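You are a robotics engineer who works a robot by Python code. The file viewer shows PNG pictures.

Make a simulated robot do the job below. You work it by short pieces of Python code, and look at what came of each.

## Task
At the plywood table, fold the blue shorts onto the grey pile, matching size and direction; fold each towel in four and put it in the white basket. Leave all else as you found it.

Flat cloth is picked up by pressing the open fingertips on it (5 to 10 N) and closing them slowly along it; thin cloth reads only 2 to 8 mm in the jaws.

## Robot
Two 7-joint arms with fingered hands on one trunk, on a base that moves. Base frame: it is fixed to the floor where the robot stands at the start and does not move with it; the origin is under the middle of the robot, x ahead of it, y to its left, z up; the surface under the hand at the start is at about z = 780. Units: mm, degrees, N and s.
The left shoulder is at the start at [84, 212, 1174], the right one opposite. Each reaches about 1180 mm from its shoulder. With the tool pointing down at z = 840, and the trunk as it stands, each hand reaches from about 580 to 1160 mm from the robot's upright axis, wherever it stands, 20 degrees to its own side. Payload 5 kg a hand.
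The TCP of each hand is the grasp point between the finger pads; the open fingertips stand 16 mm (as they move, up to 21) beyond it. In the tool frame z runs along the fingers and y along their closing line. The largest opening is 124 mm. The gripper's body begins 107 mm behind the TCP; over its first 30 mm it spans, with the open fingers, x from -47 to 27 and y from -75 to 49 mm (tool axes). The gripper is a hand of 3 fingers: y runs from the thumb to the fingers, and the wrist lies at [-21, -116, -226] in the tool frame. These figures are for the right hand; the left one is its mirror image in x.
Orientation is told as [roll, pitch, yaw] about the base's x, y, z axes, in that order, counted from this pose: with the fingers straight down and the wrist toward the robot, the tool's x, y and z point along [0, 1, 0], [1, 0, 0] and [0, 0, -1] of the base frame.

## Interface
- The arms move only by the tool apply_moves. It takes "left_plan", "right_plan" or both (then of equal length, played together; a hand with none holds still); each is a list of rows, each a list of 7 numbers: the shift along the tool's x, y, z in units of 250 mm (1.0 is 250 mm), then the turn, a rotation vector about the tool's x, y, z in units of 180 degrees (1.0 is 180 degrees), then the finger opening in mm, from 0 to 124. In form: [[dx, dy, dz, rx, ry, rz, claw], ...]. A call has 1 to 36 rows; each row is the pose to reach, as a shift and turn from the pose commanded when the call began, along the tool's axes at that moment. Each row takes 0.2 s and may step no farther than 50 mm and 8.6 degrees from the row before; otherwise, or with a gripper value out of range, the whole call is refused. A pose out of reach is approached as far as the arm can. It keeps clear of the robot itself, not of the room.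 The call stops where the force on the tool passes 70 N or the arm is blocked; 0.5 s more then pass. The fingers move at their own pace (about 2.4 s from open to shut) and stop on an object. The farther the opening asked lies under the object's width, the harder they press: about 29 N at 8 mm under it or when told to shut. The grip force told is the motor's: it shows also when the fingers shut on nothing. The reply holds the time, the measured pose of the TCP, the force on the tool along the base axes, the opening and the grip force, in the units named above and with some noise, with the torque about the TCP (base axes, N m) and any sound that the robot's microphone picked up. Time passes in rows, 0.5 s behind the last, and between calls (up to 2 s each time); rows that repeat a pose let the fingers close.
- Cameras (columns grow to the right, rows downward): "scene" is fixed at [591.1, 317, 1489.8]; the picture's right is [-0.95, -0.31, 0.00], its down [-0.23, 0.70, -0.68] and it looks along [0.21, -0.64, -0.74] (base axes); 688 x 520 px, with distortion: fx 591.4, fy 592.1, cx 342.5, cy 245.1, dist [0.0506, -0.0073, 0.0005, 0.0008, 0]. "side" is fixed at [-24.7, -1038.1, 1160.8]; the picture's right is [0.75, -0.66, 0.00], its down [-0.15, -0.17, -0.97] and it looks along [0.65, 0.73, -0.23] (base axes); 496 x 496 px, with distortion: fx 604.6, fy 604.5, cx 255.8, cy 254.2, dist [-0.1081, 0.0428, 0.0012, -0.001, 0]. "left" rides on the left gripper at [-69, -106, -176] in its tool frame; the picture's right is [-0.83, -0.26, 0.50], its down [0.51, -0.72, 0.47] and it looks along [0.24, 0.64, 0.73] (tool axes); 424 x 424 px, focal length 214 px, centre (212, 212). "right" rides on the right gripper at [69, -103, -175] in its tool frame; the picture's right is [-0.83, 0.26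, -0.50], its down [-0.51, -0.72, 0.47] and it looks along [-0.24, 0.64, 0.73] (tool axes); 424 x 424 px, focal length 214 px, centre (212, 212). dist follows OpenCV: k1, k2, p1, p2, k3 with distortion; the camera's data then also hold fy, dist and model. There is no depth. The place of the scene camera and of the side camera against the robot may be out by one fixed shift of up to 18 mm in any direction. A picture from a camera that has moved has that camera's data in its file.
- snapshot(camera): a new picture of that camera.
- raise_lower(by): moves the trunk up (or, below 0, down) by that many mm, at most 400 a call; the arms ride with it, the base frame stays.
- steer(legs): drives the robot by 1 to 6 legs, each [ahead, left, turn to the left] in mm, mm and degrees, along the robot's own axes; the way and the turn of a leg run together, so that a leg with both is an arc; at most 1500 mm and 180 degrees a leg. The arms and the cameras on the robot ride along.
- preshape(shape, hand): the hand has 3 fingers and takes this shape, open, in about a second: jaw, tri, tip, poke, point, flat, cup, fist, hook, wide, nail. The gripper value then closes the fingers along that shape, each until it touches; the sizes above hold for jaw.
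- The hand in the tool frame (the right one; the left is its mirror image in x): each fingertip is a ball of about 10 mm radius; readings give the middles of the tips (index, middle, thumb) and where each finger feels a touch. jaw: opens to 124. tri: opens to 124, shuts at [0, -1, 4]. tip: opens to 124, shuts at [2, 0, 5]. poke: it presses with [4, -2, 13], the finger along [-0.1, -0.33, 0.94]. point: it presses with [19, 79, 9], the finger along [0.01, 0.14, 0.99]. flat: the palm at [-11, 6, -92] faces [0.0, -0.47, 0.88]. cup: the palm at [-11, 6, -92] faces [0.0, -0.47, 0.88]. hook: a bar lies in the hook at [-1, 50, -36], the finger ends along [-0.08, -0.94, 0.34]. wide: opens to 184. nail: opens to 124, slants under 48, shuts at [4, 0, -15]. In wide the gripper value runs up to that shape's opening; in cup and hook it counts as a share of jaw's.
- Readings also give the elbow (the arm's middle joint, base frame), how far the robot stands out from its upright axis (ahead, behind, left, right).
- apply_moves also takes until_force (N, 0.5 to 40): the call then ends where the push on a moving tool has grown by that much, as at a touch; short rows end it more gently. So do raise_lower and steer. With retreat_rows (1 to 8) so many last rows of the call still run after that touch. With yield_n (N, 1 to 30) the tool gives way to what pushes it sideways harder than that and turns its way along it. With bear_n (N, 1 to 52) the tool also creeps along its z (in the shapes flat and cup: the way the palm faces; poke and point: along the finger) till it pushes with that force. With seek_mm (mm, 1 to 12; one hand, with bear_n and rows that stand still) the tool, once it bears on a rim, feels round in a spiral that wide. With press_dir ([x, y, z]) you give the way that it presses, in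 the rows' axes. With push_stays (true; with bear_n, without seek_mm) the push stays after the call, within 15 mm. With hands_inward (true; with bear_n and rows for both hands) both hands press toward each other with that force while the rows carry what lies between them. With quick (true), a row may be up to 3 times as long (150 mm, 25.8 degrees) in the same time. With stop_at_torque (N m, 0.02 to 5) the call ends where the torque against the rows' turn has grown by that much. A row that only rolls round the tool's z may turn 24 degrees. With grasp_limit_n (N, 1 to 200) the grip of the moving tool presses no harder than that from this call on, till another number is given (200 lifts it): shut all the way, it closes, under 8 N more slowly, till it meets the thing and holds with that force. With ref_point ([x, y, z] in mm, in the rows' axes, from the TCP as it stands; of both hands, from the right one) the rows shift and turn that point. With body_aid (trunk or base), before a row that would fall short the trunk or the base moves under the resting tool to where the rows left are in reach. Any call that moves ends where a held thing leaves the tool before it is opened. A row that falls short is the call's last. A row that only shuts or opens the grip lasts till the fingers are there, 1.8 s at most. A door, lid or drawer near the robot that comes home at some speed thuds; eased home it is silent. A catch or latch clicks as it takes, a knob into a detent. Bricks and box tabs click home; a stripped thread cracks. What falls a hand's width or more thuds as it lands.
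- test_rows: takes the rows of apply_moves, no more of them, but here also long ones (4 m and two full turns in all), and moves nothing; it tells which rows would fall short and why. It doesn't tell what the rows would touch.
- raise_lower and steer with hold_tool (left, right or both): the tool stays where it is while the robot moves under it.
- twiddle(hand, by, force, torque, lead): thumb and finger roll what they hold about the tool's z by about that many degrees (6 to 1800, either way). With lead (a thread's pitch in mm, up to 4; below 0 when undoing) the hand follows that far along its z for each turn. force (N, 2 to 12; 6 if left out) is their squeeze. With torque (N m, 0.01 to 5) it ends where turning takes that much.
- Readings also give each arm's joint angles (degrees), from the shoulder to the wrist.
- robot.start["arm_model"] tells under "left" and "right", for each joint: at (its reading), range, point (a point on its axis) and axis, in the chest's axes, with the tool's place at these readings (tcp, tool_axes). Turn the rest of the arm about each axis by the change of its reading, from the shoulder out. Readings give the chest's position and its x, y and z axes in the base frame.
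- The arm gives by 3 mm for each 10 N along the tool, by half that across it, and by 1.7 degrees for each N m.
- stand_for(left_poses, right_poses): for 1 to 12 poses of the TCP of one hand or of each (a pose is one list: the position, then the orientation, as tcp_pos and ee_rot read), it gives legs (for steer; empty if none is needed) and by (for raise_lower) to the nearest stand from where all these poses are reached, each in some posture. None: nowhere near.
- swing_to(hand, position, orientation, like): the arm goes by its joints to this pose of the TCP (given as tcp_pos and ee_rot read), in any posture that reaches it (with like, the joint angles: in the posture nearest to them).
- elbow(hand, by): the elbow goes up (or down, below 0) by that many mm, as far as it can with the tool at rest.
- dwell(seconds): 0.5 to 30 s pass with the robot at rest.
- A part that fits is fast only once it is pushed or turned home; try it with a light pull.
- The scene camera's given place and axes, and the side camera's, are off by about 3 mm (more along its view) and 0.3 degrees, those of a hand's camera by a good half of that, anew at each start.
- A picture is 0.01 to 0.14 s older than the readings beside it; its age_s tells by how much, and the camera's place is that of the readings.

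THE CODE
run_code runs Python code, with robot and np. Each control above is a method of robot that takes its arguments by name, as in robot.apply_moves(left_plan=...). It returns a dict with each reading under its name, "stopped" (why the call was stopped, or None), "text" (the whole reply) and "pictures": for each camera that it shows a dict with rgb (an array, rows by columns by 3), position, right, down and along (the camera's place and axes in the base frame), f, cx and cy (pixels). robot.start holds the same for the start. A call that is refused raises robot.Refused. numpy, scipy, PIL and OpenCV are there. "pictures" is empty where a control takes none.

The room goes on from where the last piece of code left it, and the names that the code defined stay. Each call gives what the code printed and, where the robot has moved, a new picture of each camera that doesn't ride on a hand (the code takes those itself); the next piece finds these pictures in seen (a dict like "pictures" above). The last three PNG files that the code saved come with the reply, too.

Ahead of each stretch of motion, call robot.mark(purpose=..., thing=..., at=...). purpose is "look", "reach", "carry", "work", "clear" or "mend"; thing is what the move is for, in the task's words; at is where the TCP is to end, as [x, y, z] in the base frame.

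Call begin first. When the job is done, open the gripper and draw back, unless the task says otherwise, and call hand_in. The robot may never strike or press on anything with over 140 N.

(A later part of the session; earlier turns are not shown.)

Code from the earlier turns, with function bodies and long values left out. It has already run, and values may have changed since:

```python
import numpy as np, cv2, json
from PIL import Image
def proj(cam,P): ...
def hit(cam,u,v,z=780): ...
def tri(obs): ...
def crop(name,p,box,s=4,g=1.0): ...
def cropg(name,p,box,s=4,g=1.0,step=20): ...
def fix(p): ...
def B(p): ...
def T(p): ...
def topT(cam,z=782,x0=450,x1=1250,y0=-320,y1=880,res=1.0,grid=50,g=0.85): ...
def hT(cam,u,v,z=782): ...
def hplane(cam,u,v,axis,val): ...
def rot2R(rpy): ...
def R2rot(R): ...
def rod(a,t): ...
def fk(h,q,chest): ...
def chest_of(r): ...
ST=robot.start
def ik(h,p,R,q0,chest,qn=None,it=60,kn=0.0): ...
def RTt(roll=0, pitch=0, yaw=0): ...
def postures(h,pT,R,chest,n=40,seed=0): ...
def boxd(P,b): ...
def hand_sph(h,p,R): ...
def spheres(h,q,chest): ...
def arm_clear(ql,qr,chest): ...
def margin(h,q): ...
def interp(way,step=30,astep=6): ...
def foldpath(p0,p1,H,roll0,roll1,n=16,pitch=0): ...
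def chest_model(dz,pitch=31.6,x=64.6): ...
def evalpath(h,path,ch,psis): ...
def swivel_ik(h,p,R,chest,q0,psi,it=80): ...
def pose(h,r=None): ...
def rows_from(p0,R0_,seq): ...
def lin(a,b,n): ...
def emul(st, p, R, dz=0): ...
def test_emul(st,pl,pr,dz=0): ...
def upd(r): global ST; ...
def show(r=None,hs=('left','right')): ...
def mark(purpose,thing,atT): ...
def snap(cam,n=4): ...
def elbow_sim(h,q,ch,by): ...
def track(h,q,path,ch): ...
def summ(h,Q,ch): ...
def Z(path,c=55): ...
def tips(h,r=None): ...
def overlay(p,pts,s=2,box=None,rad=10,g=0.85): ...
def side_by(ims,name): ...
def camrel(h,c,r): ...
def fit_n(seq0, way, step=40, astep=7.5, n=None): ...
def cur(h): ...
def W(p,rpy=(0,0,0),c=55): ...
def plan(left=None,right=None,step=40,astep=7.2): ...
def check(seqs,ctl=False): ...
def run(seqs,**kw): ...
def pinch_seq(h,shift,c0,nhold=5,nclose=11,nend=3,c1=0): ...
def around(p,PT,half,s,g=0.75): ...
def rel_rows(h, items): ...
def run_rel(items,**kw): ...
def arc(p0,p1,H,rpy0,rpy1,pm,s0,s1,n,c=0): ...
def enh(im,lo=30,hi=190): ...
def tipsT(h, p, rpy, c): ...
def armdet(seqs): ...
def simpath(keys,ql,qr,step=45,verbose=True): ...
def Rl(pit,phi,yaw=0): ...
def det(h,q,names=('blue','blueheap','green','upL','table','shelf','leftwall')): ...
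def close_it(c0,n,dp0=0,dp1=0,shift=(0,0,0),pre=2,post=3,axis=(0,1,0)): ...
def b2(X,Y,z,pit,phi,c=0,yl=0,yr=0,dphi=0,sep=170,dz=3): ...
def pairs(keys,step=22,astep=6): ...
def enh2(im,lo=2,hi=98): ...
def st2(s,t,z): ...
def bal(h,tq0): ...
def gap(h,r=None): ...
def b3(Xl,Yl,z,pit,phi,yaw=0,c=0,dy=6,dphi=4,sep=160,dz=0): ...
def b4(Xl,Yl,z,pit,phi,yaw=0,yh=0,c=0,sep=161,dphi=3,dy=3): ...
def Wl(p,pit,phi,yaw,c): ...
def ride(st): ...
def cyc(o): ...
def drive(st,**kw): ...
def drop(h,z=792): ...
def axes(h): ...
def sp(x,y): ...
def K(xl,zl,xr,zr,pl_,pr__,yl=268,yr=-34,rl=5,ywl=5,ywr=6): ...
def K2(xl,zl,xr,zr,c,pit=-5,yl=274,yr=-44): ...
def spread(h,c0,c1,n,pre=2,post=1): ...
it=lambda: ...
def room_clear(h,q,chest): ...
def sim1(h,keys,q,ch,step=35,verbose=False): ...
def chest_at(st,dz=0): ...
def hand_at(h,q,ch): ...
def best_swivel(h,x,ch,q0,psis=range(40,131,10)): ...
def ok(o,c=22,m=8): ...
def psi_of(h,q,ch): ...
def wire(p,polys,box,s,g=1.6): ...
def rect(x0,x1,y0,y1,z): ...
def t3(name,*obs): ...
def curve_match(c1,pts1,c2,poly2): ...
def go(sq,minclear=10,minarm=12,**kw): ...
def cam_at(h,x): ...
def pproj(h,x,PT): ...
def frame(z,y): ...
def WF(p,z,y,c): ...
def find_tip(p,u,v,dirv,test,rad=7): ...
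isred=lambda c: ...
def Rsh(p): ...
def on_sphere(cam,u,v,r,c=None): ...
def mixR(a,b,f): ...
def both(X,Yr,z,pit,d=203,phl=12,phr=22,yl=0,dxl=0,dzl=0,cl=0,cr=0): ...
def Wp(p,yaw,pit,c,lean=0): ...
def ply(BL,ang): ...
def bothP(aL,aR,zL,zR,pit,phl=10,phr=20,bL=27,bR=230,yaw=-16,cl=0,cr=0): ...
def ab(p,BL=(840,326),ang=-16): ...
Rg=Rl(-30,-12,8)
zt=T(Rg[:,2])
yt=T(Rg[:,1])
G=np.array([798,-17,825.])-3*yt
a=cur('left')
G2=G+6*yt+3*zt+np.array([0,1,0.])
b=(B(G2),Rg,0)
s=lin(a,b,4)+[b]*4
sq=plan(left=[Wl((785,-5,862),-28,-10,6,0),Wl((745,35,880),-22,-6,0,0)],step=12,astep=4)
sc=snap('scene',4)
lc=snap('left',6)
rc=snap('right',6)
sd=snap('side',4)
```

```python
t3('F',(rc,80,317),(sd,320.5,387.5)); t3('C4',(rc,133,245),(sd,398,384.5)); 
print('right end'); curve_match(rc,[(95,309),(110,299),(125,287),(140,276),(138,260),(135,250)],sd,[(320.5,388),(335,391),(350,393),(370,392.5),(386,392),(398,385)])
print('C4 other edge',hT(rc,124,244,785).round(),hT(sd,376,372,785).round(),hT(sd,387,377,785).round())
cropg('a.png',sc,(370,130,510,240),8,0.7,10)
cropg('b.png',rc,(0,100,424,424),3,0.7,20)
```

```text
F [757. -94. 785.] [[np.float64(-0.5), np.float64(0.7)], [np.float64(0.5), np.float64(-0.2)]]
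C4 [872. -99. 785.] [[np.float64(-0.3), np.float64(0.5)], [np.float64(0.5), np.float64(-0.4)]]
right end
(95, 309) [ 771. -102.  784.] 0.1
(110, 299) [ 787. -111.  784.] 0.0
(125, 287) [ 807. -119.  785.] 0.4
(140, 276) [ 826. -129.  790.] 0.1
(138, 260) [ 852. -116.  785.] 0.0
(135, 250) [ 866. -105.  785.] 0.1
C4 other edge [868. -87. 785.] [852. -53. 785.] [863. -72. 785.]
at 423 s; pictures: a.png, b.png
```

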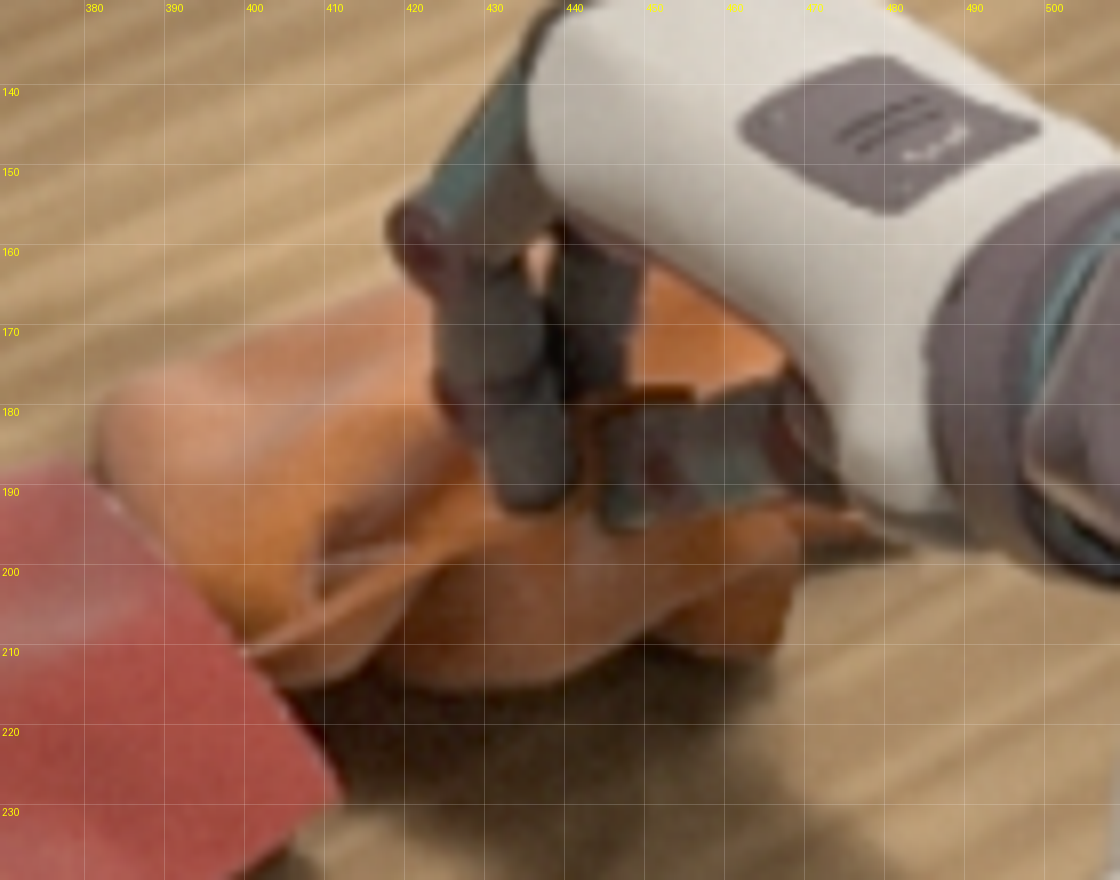

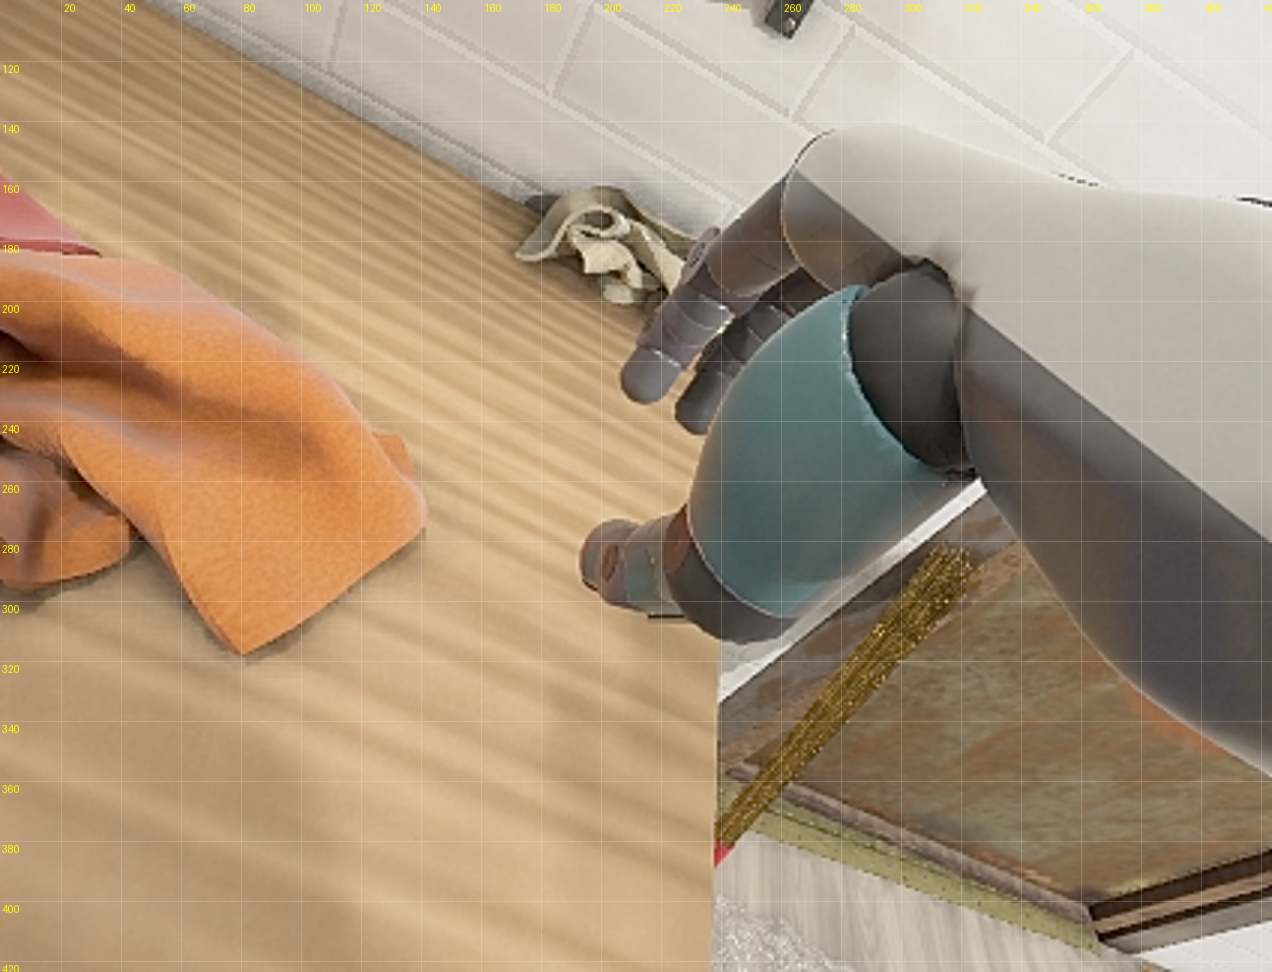

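```python
lc=snap('left',12); rc=snap('right',12); sd=snap('side',12)
cropg('a.png',lc,(265,225,365,295),13,0.8,0); cropg('b.png',rc,(10,235,110,325),12,0.8,0); cropg('c.png',sd,(298,335,402,402),12,0.8,0)
```

```text
at 423 s; pictures: a.png, b.png, c.png
```

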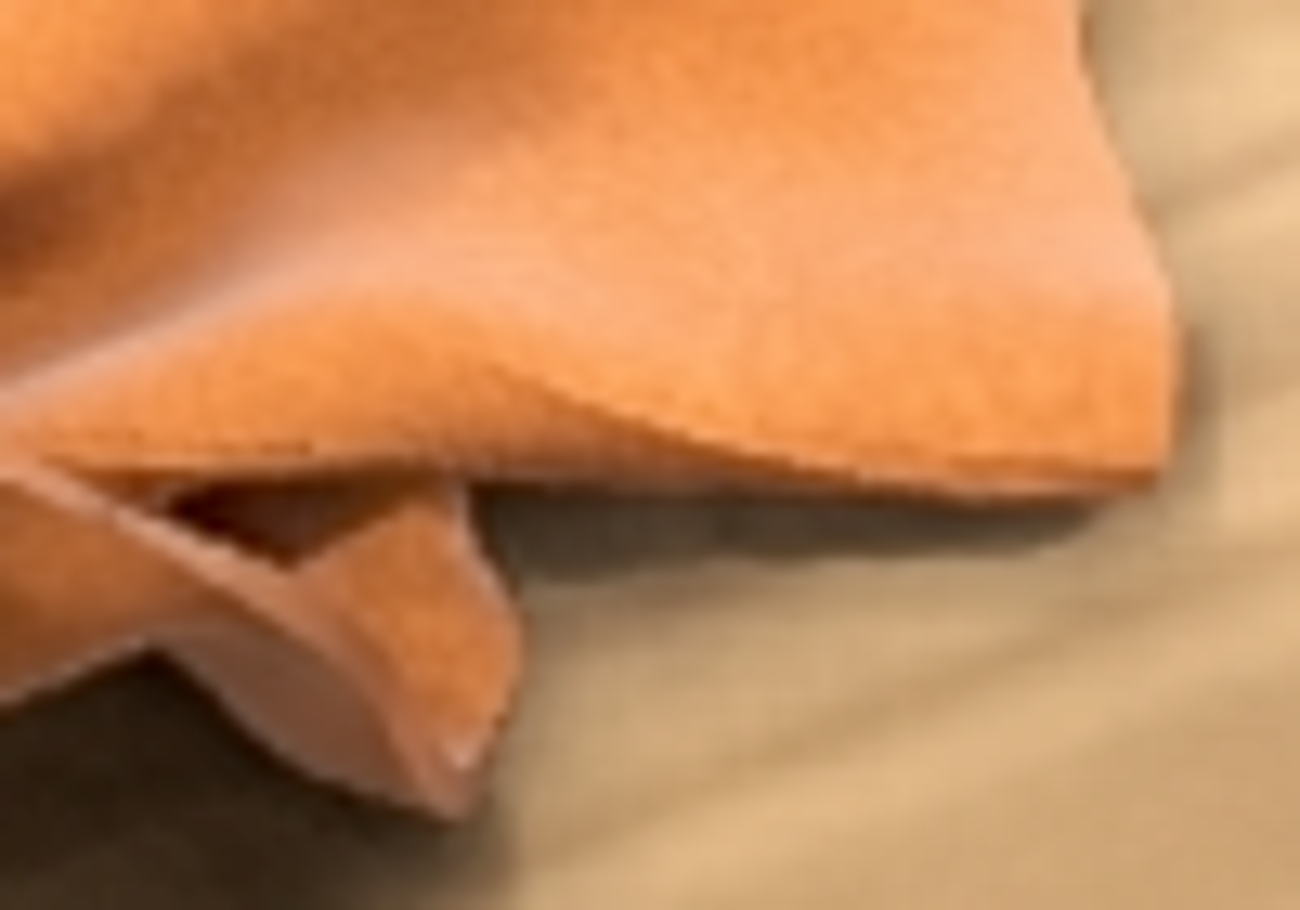

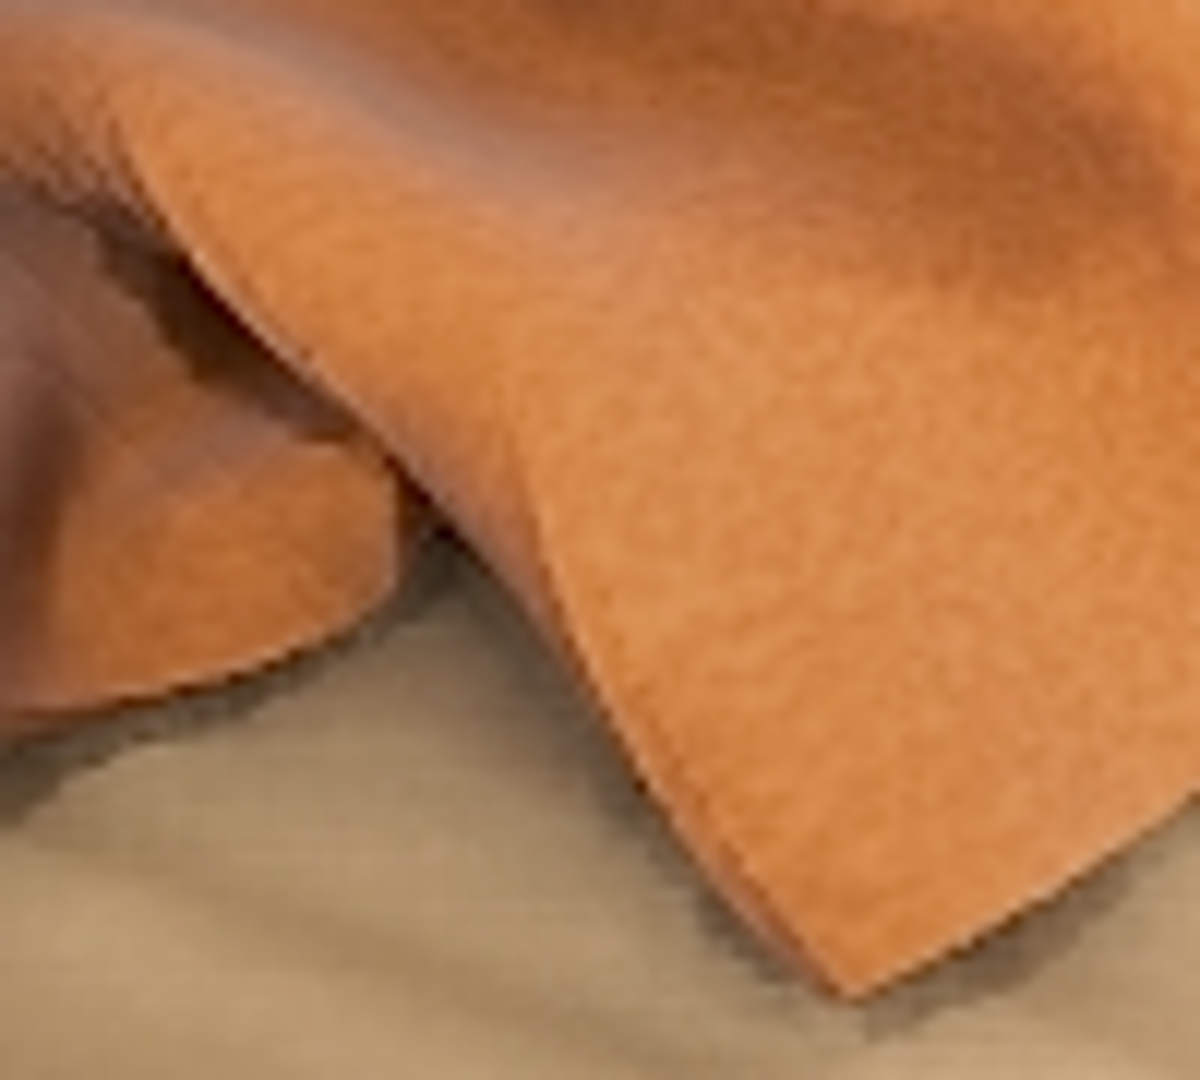

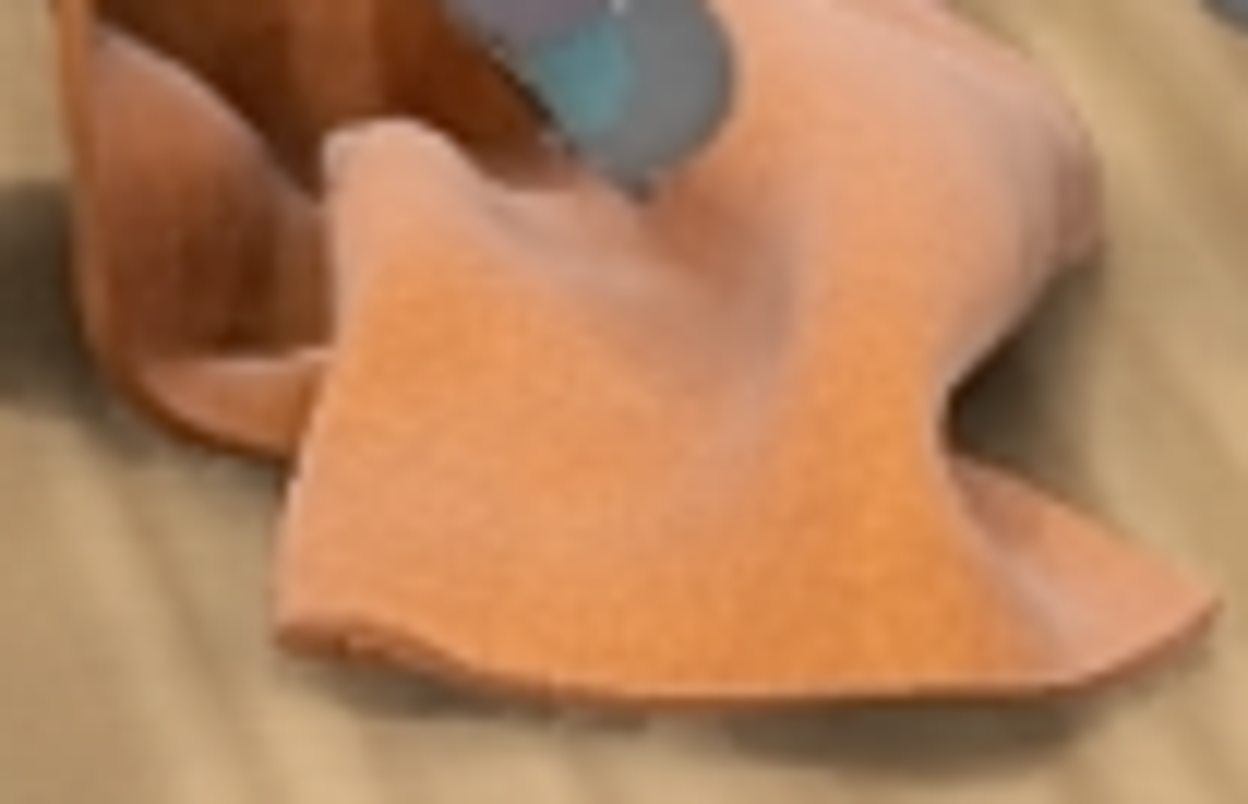

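```python
print('crease'); curve_match(rc,[(80,317),(71,308),(62,295),(55,284),(45,273),(30,260)],sd,[(320.5,387.5),(321.5,378),(323,370),(325.5,360),(325,348)])
print('left frame F',hT(lc,354,262,786).round())
ch=chest_of(ST); ql=np.array(ST['left_joint angles']); qr=np.array(ST['right_joint angles'])
LA=Wl((742,42,878),-20,-30,-15,0)
keys=[(cur('left'),cur('right')),(LA,Wl((775,-110,860),-18,10,-10,42)),(LA,Wl((778,-80,802),-18,10,-18,42)),
      (Wl((780,70,935),-20,-15,-5,0),Wl((785,-135,915),-15,15,-5,0)),(Wl((790,72,1005),-20,-10,0,0),Wl((790,-150,925),-12,15,0,0)),
      (Wl((915,68,905),-15,-10,0,0),Wl((905,-160,812),0,10,0,0)),(Wl((810,68,810),-35,-10,0,0),Wl((905,-160,812),0,10,0,0))]
QL,QR=simpath(keys,ql,qr,step=25); print(QL[-1].round())
```

```text
crease
(80, 317) [756. -95. 788.] 0.0
(71, 308) [760. -83. 791.] 0.1
(62, 295) [765. -69. 798.] 0.0
(55, 284) [769. -58. 803.] 0.0
(45, 273) [775. -44. 805.] 0.1
(30, 260) [778. -26. 810.] 0.0
left frame F [746. -91. 786.]
 L 0 margin 32 ('shelf', 52) at 11 end q [ 79.  26. -65. 100.   4. -39.  60.] el [226. 377. 881.]
 R 0 margin 14 ('table', 59) at 4 end q [ 66.  51. -30. 102.  36. -76.  57.] el [ 511. -551.  932.]
 arms 51 keys [0, 2, 4, 6, 8, 14, 19]
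    [747.  35. 880.] [258. 381. 914.] ('blueheap', 74) [ 469. -631.  974.] ('shelf', 132) [ 57.  62. -28. 129.  20. -82.  71.]
    [742.  42. 878.] [230. 435. 959.] ('blueheap', 72) [ 484. -546.  893.] ('table', 114) [ 59.  49. -35. 128.   5. -94.  79.]
    [742.  42. 878.] [230. 435. 959.] ('blueheap', 72) [ 479. -494.  852.] ('table', 59) [ 59.  41. -41. 121.  -5. -98.  84.]
    [780.  70. 935.] [265. 430. 997.] ('upL', 80) [ 479. -593.  935.] ('shelf', 129) [ 58.  56. -26. 130.  20. -85.  76.]
    [ 790.   72. 1005.] [ 299.  421. 1035.] ('upL', 59) [ 475. -616.  960.] ('shelf', 116) [ 58.  60. -23. 128.  30. -80.  72.]
    [915.  68. 905.] [ 364.  342. 1021.] ('shelf', 68) [ 511. -551.  932.] ('table', 89) [ 66.  51. -30. 102.  36. -76.  57.]
    [810.  68. 810.] [226. 377. 881.] ('table', 60) [ 511. -551.  932.] ('table', 89) [ 66.  51. -30. 102.  36. -76.  57.]
[ 79.  26. -65. 100.   4. -39.  60.]
at 423 s; pictures: none, as the robot has not moved
```

```python
RF=Rl(-17,4,-19); print(T(RF[:,1]),T(RF[:,2]))
PFc=np.array([775,-72,802.])
sq=pairs([(LA,Wl((778,-112,865),-17,8,-10,36)),(LA,(B(PFc+[-2,0,22]),RF,33))],step=20,astep=5)
mark('reach','orange towel',PFc)
r=go(sq)
rc=snap('right',4); lc=snap('left',4)
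cropg('a.png',rc,(130,190,300,340),7,0.7,10); cropg('b.png',lc,(150,130,424,370),4,0.7,20)
print(T(tips('right')).round(),gap('left'))
for p in [(756,-95,788),(765,-69,798),(775,-44,805)]: print(proj(rc,B(np.array(p,float))).round())
```

```text
[ 0.9 -0.3  0.3] [ 0.3 -0.  -1. ]
left 10 err 0 margin 33 ('blueheap', 61) at 3 end q [ 88.  32. -65. 100.  74. -37.  19.] el [229. 431. 952.]
right 10 err 0 margin 7 ('table', 69) at 9 end q [  65.   38.  -43.  120.   -4. -108.   80.] el [ 506. -459.  861.]
arms 35
t 425.5 stopped None base [-79.6, -127.9, -9.7] chest [-13.9, -142.4, 1185.2]
  left T [741.2  41.6 878.3] rpy [-29.8 -19.7 -15.1] F [ 0.1 -0.8  0.3] w 0.0 g 28.8 el [229. 430. 950.] q [ 88.  32. -64. 100.  74. -38.  19.] ('blueheap', 67)
  right T [772.5 -71.8 824.2] rpy [  4.1 -17.2 -18.9] F [-0.2 -0.2 -0.6] w 33.3 g 0.0 el [ 505. -460.  861.] q [  65.   38.  -44.  120.   -4. -108.   81.] ('table', 69)
  extra {"left joints allow a turn about the tool's z of": [180.0, -160.0], "right joints allow a turn about the tool's z of": [10.0, -280.0]}
[[800. -71. 828.]
 [793. -96. 825.]
 [750. -65. 813.]] [19.8  9.6]
[222. 290.]
[204. 274.]
[183. 257.]
at 426 s; pictures: scene, side, a.png, b.png
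```

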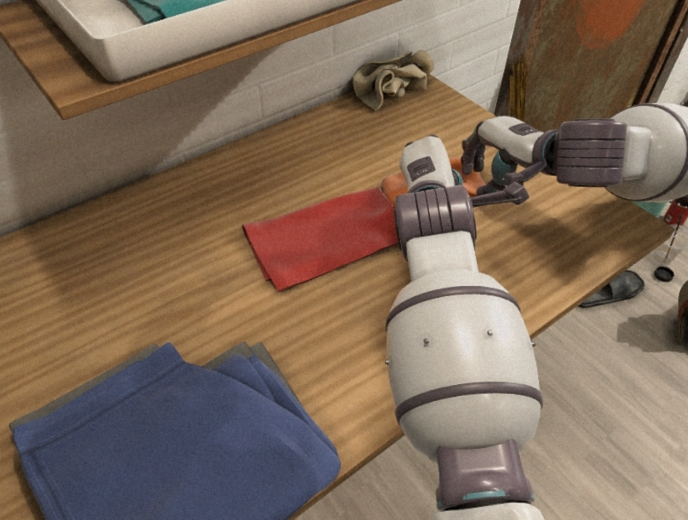

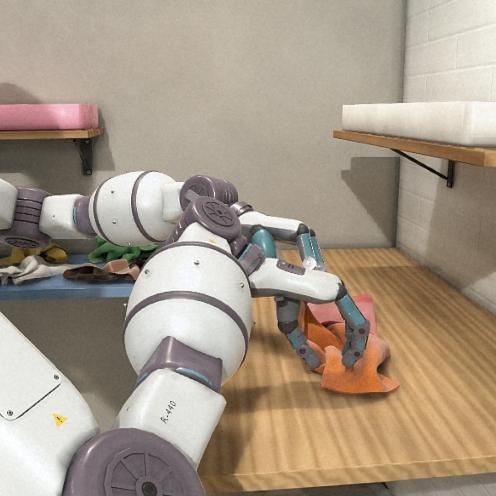

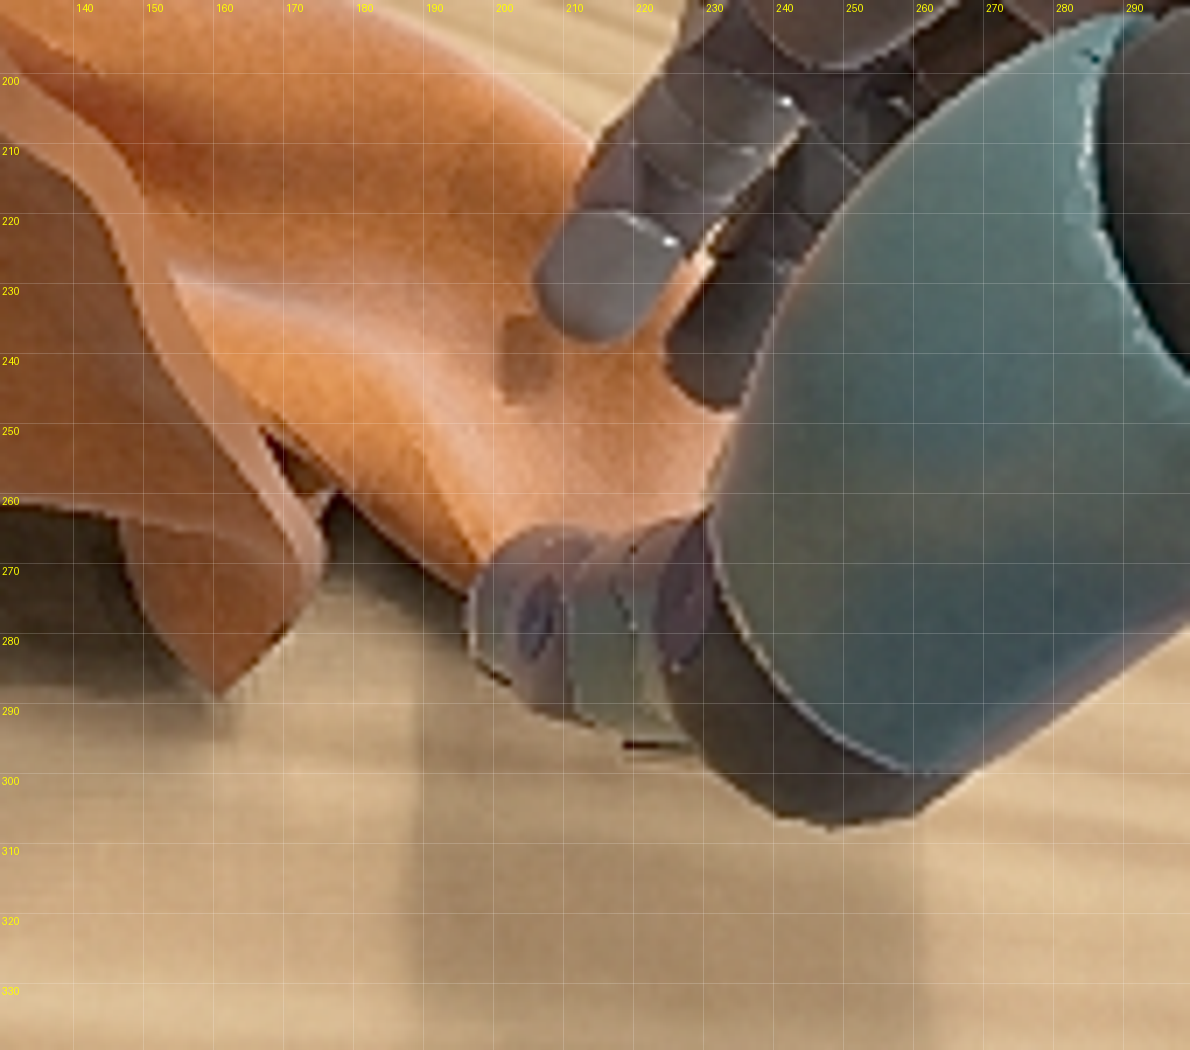

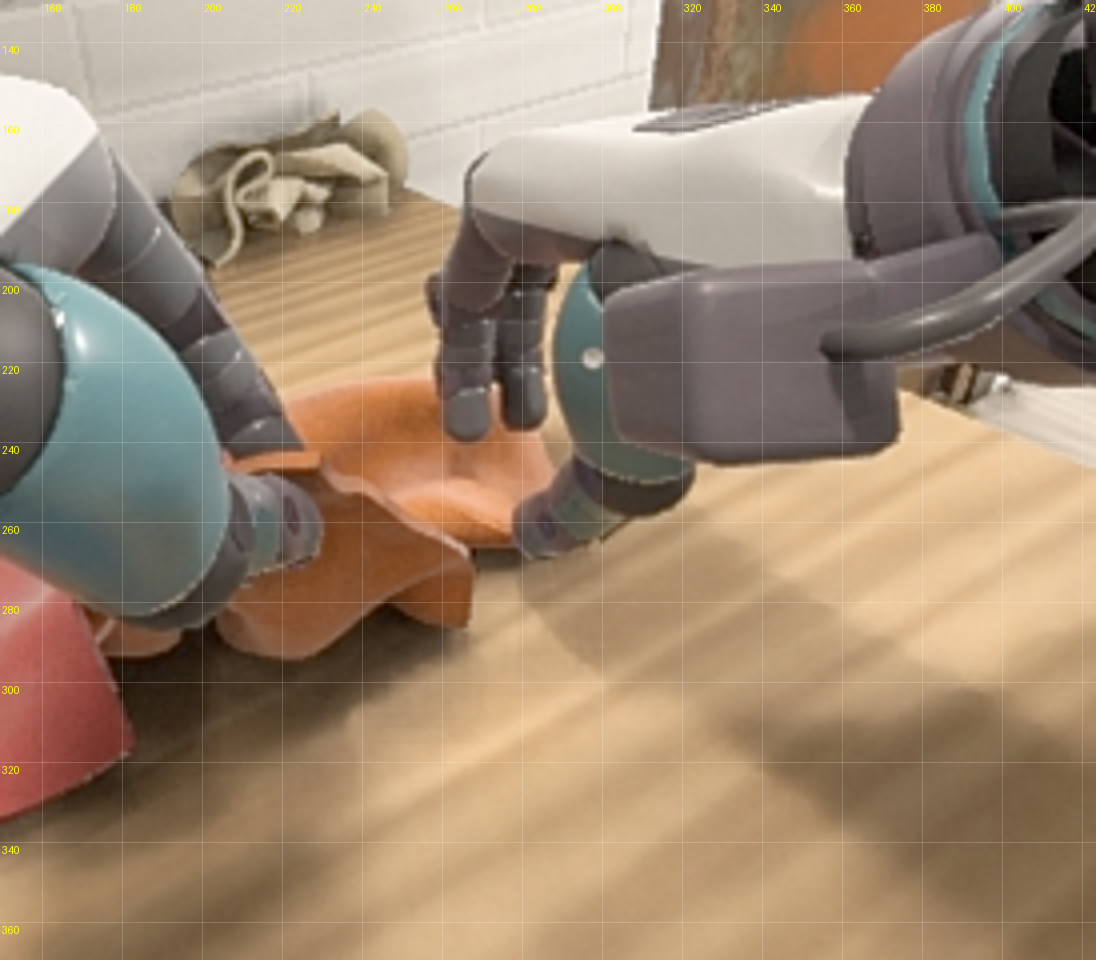

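```python
s=lin(cur('right'),(B(np.array([774,-72,798.])),RF,33),5)
mark('reach','orange towel',PFc)
r=run({'right':s},until_force=2.5)
print(T(tips('right')).round())
rc=snap('right',4); cropg('a.png',rc,(130,190,300,340),7,0.7,10)
```

```text
t 427.2 stopped stopped in row 5 (right hand): the force on the tool changed by as much as was asked; the commanded pose now lies on the row's line, as far along as the tool got base [-79.5, -127.9, -9.7] chest [-13.8, -142.0, 1185.2]
  right T [772.9 -72.2 804.5] rpy [  4.2 -17.1 -18.9] F [-0.  -0.6  2.1] w 32.9 g 0.0 el [ 498. -463.  854.] q [  63.   38.  -44.  119.   -5. -106.   81.] ('table', 58)
  extra {'right_touch': [None, None, [5.4, -31.0, 16.0]], "right joints allow a turn about the tool's z of": [80.0, -250.0], 'stopped in row 5 (right hand)': "the force on the tool changed by as much as was asked; the commanded pose now lies on the row's line, as far along as the tool got"}
[[800. -71. 808.]
 [794. -96. 806.]
 [749. -64. 793.]]
at 427 s; pictures: scene, side, a.png
```

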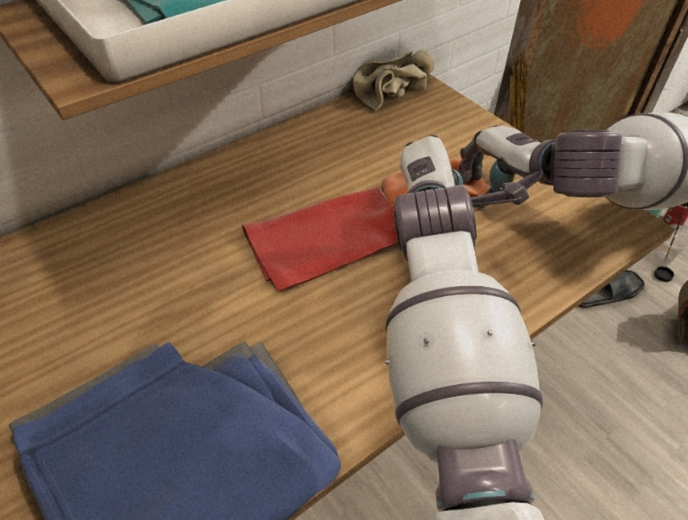

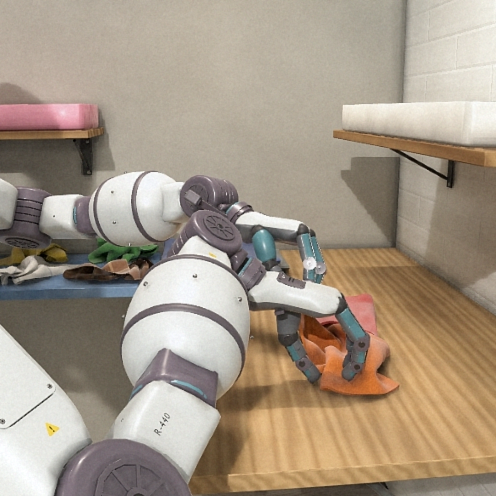

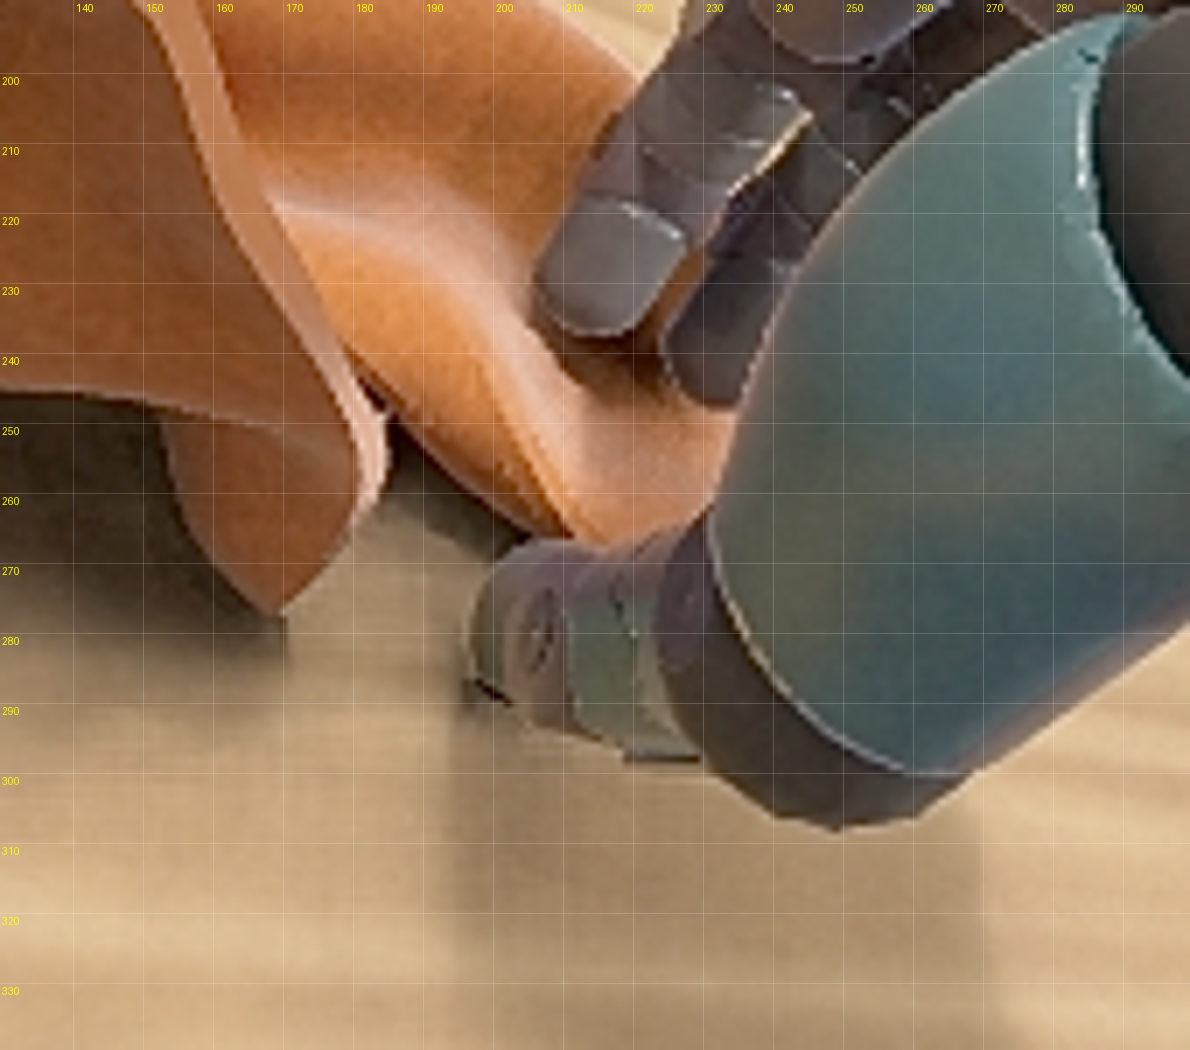

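```python
a=cur('right'); pa=T(a[0]); RF2=Rl(-13.5,4,-19)
m=(B(pa+[0,0,-2.5]),RF2,31); b=(B(pa+[-3,1,-5.0]),RF2,0)
s=[m]+lin(m,b,6)+[b]*3
mark('reach','orange towel',T(b[0]))
r=run({'right':s}); print(gap('right'),r.get('right_touch'))
rc=snap('right',4); lc=snap('left',4); sd=snap('side',4)
cropg('a.png',rc,(130,190,300,340),7,0.7,10); cropg('b.png',lc,(200,190,340,310),7,0.7,10); cropg('c.png',sd,(290,330,410,410),9,0.7,10)
```

```text
t 429.6 stopped None base [-79.5, -127.8, -9.7] chest [-13.7, -142.0, 1185.2]
  right T [770.2 -71.6 799.8] rpy [  3.7 -13.5 -19.2] F [ 0.6 -0.4  2. ] w 10.7 g 29.5 el [ 497. -459.  852.] q [  63.   38.  -42.  119.   -2. -107.   81.] ('table', 58)
  extra {'left_mean force': [-0.7, -0.79, 0.26], 'right_mean force': [0.65, -0.36, 1.96], "right joints allow a turn about the tool's z of": [10.0, -250.0]}
[20.1 19.7] None
at 430 s; pictures: scene, side, a.png, b.png, c.png
```

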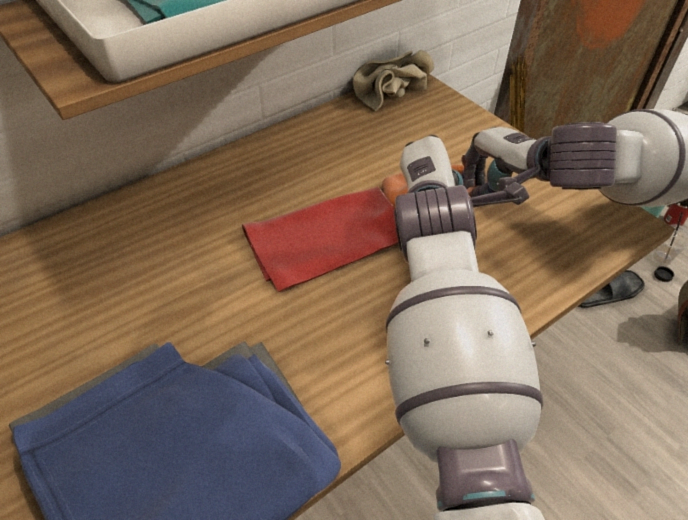

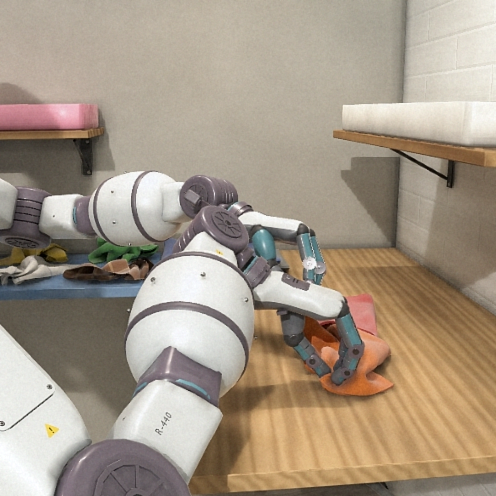

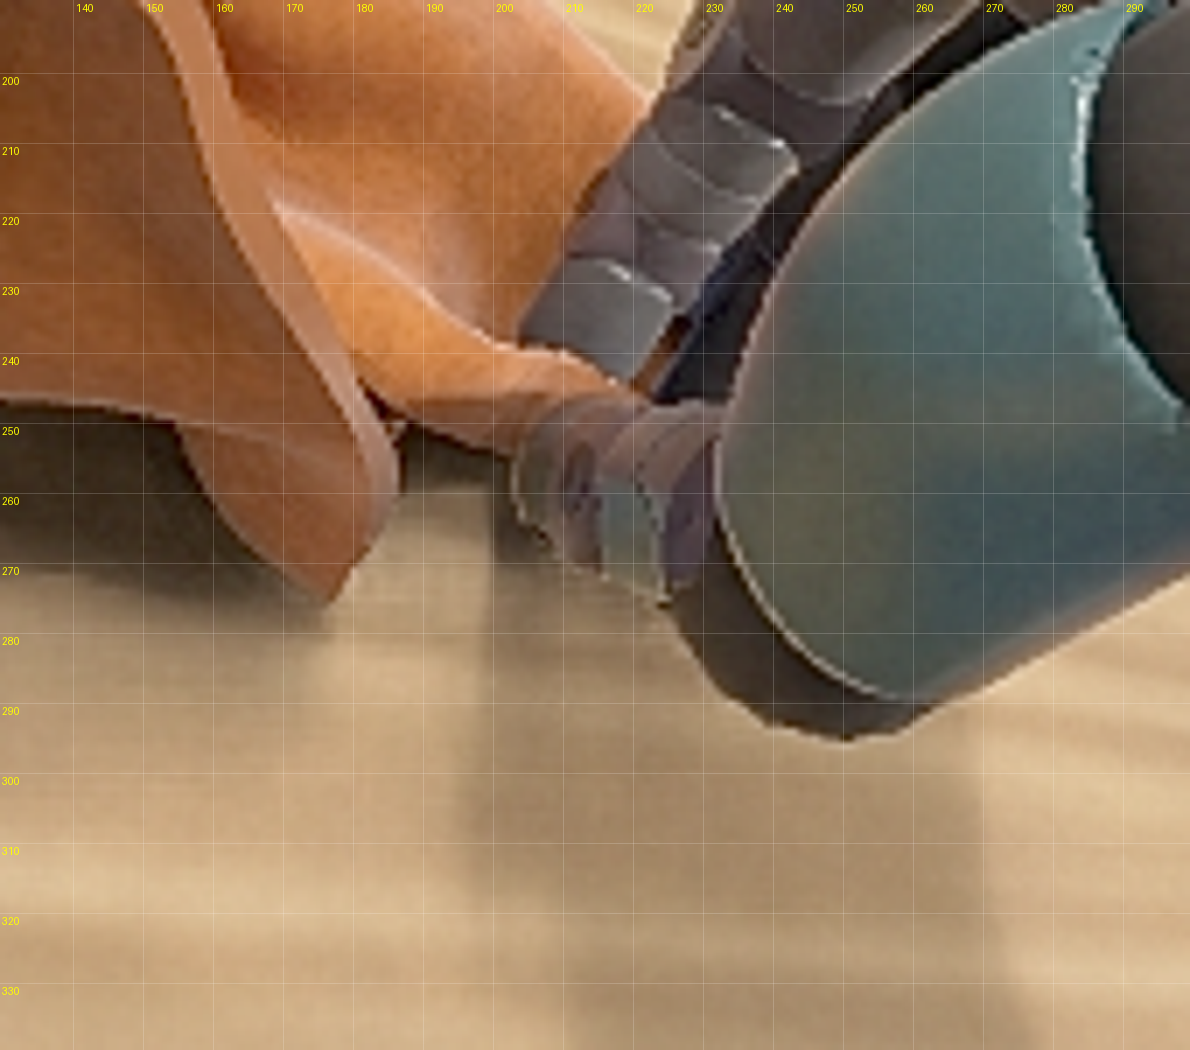

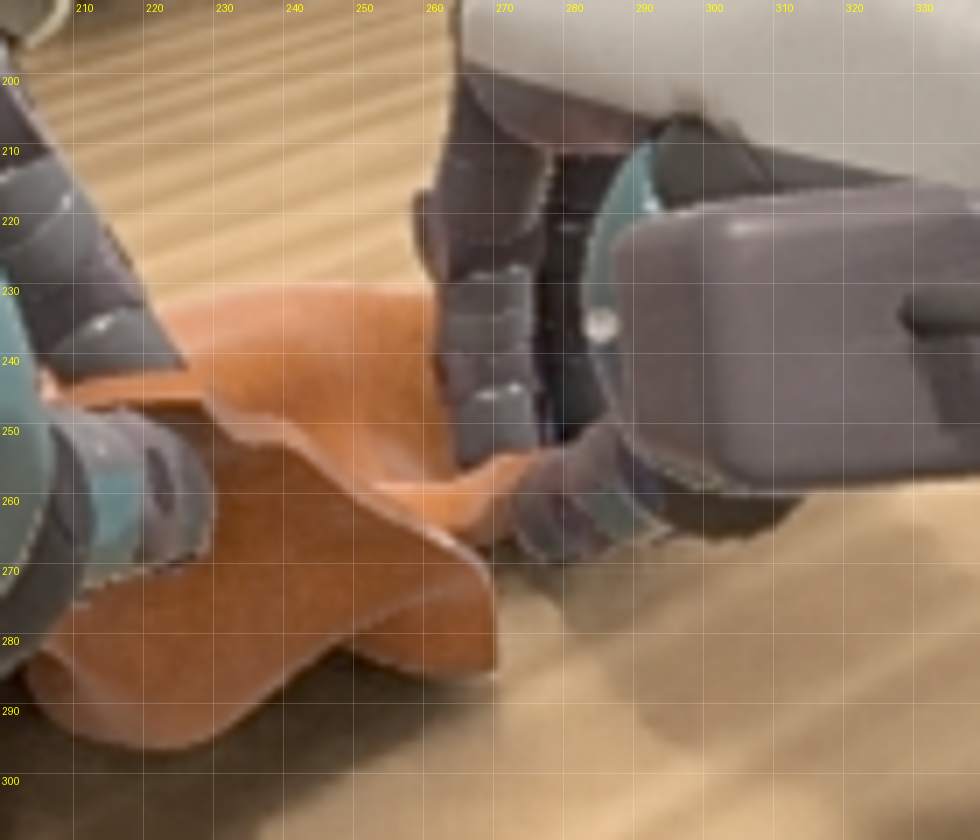

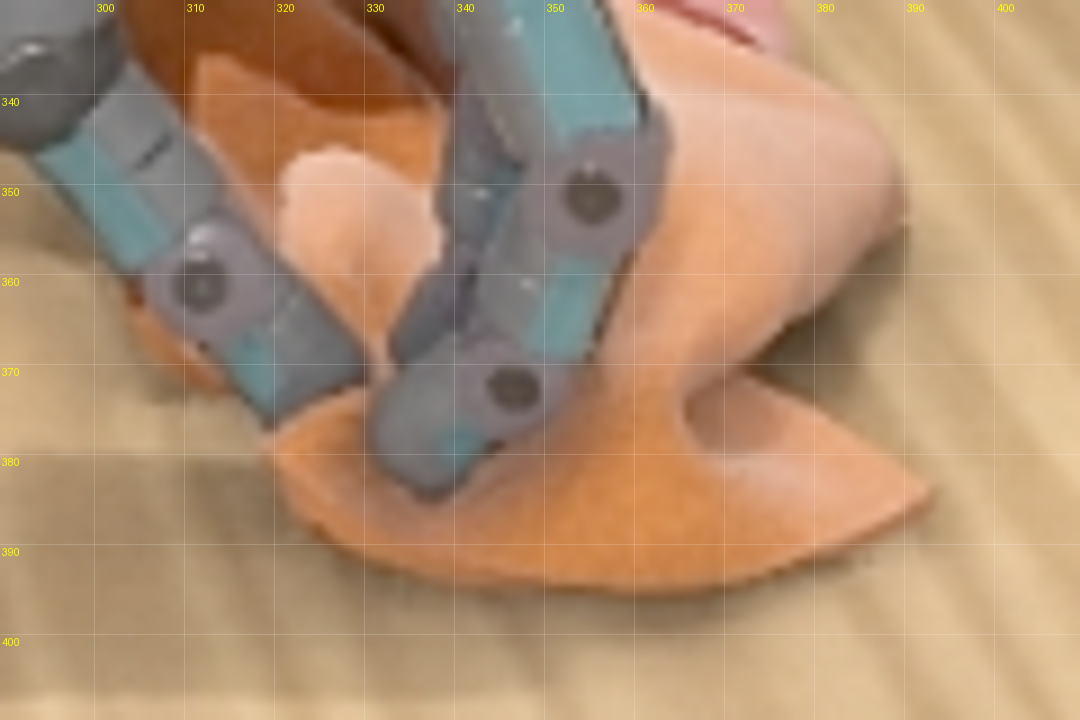

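```python
sq=pairs([(Wl((752,44,892),-20,-26,-12,0),Wl((772,-92,850),-15,8,-14,0)),(Wl((778,50,922),-20,-16,-6,0),Wl((785,-122,918),-14,14,-8,0))],step=14,astep=4)
mark('work','orange towel',(785,-122,918))
r=go(sq); print(gap('left'),gap('right'))
sc=snap('scene',4); lc=snap('left',4); rc=snap('right',4); sd=snap('side',4)
im=Image.new('RGB',(1696,848)); im.paste(cropg(None,lc,(0,0,424,424),2,0.7,40),(0,0)); im.paste(cropg(None,rc,(0,0,424,424),2,0.7,40),(848,0)); im.save('c.png')
cropg('a.png',sd,(270,250,430,410),6,0.7,10); cropg('b.png',sc,(340,100,520,260),6,0.7,10)
```

```text
left 10 err 0 margin 40 ('blueheap', 68) at 0 end q [ 91.  27. -63. 104.  43. -52.  43.] el [267. 412. 967.]
right 10 err 0 margin 10 ('table', 67) at 0 end q [ 61.  51. -27. 129.  18. -92.  75.] el [ 491. -559.  915.]
arms 39
t 432.1 stopped None base [-79.6, -127.8, -9.6] chest [-13.5, -141.9, 1185.2]
  left T [778.1  50.3 922.1] rpy [-16.1 -20.2  -5.9] F [-0.3 -0.7  0.4] w 0.0 g 29.1 el [266. 411. 963.] q [ 91.  27. -62. 104.  43. -52.  43.] ('blueheap', 88)
  right T [ 785.6 -121.9  916.8] rpy [ 14.  -13.9  -7.7] F [0.  0.6 0.3] w 4.8 g 29.3 el [ 491. -560.  915.] q [ 60.  51. -27. 129.  18. -92.  75.] ('shelf', 127)
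  extra {"left joints allow a turn about the tool's z of": [200.0, -140.0], "right joints allow a turn about the tool's z of": [30.0, -260.0]}
[19.8  9.6] [21.3 19.3]
at 433 s; pictures: scene, side, c.png, a.png, b.png
```

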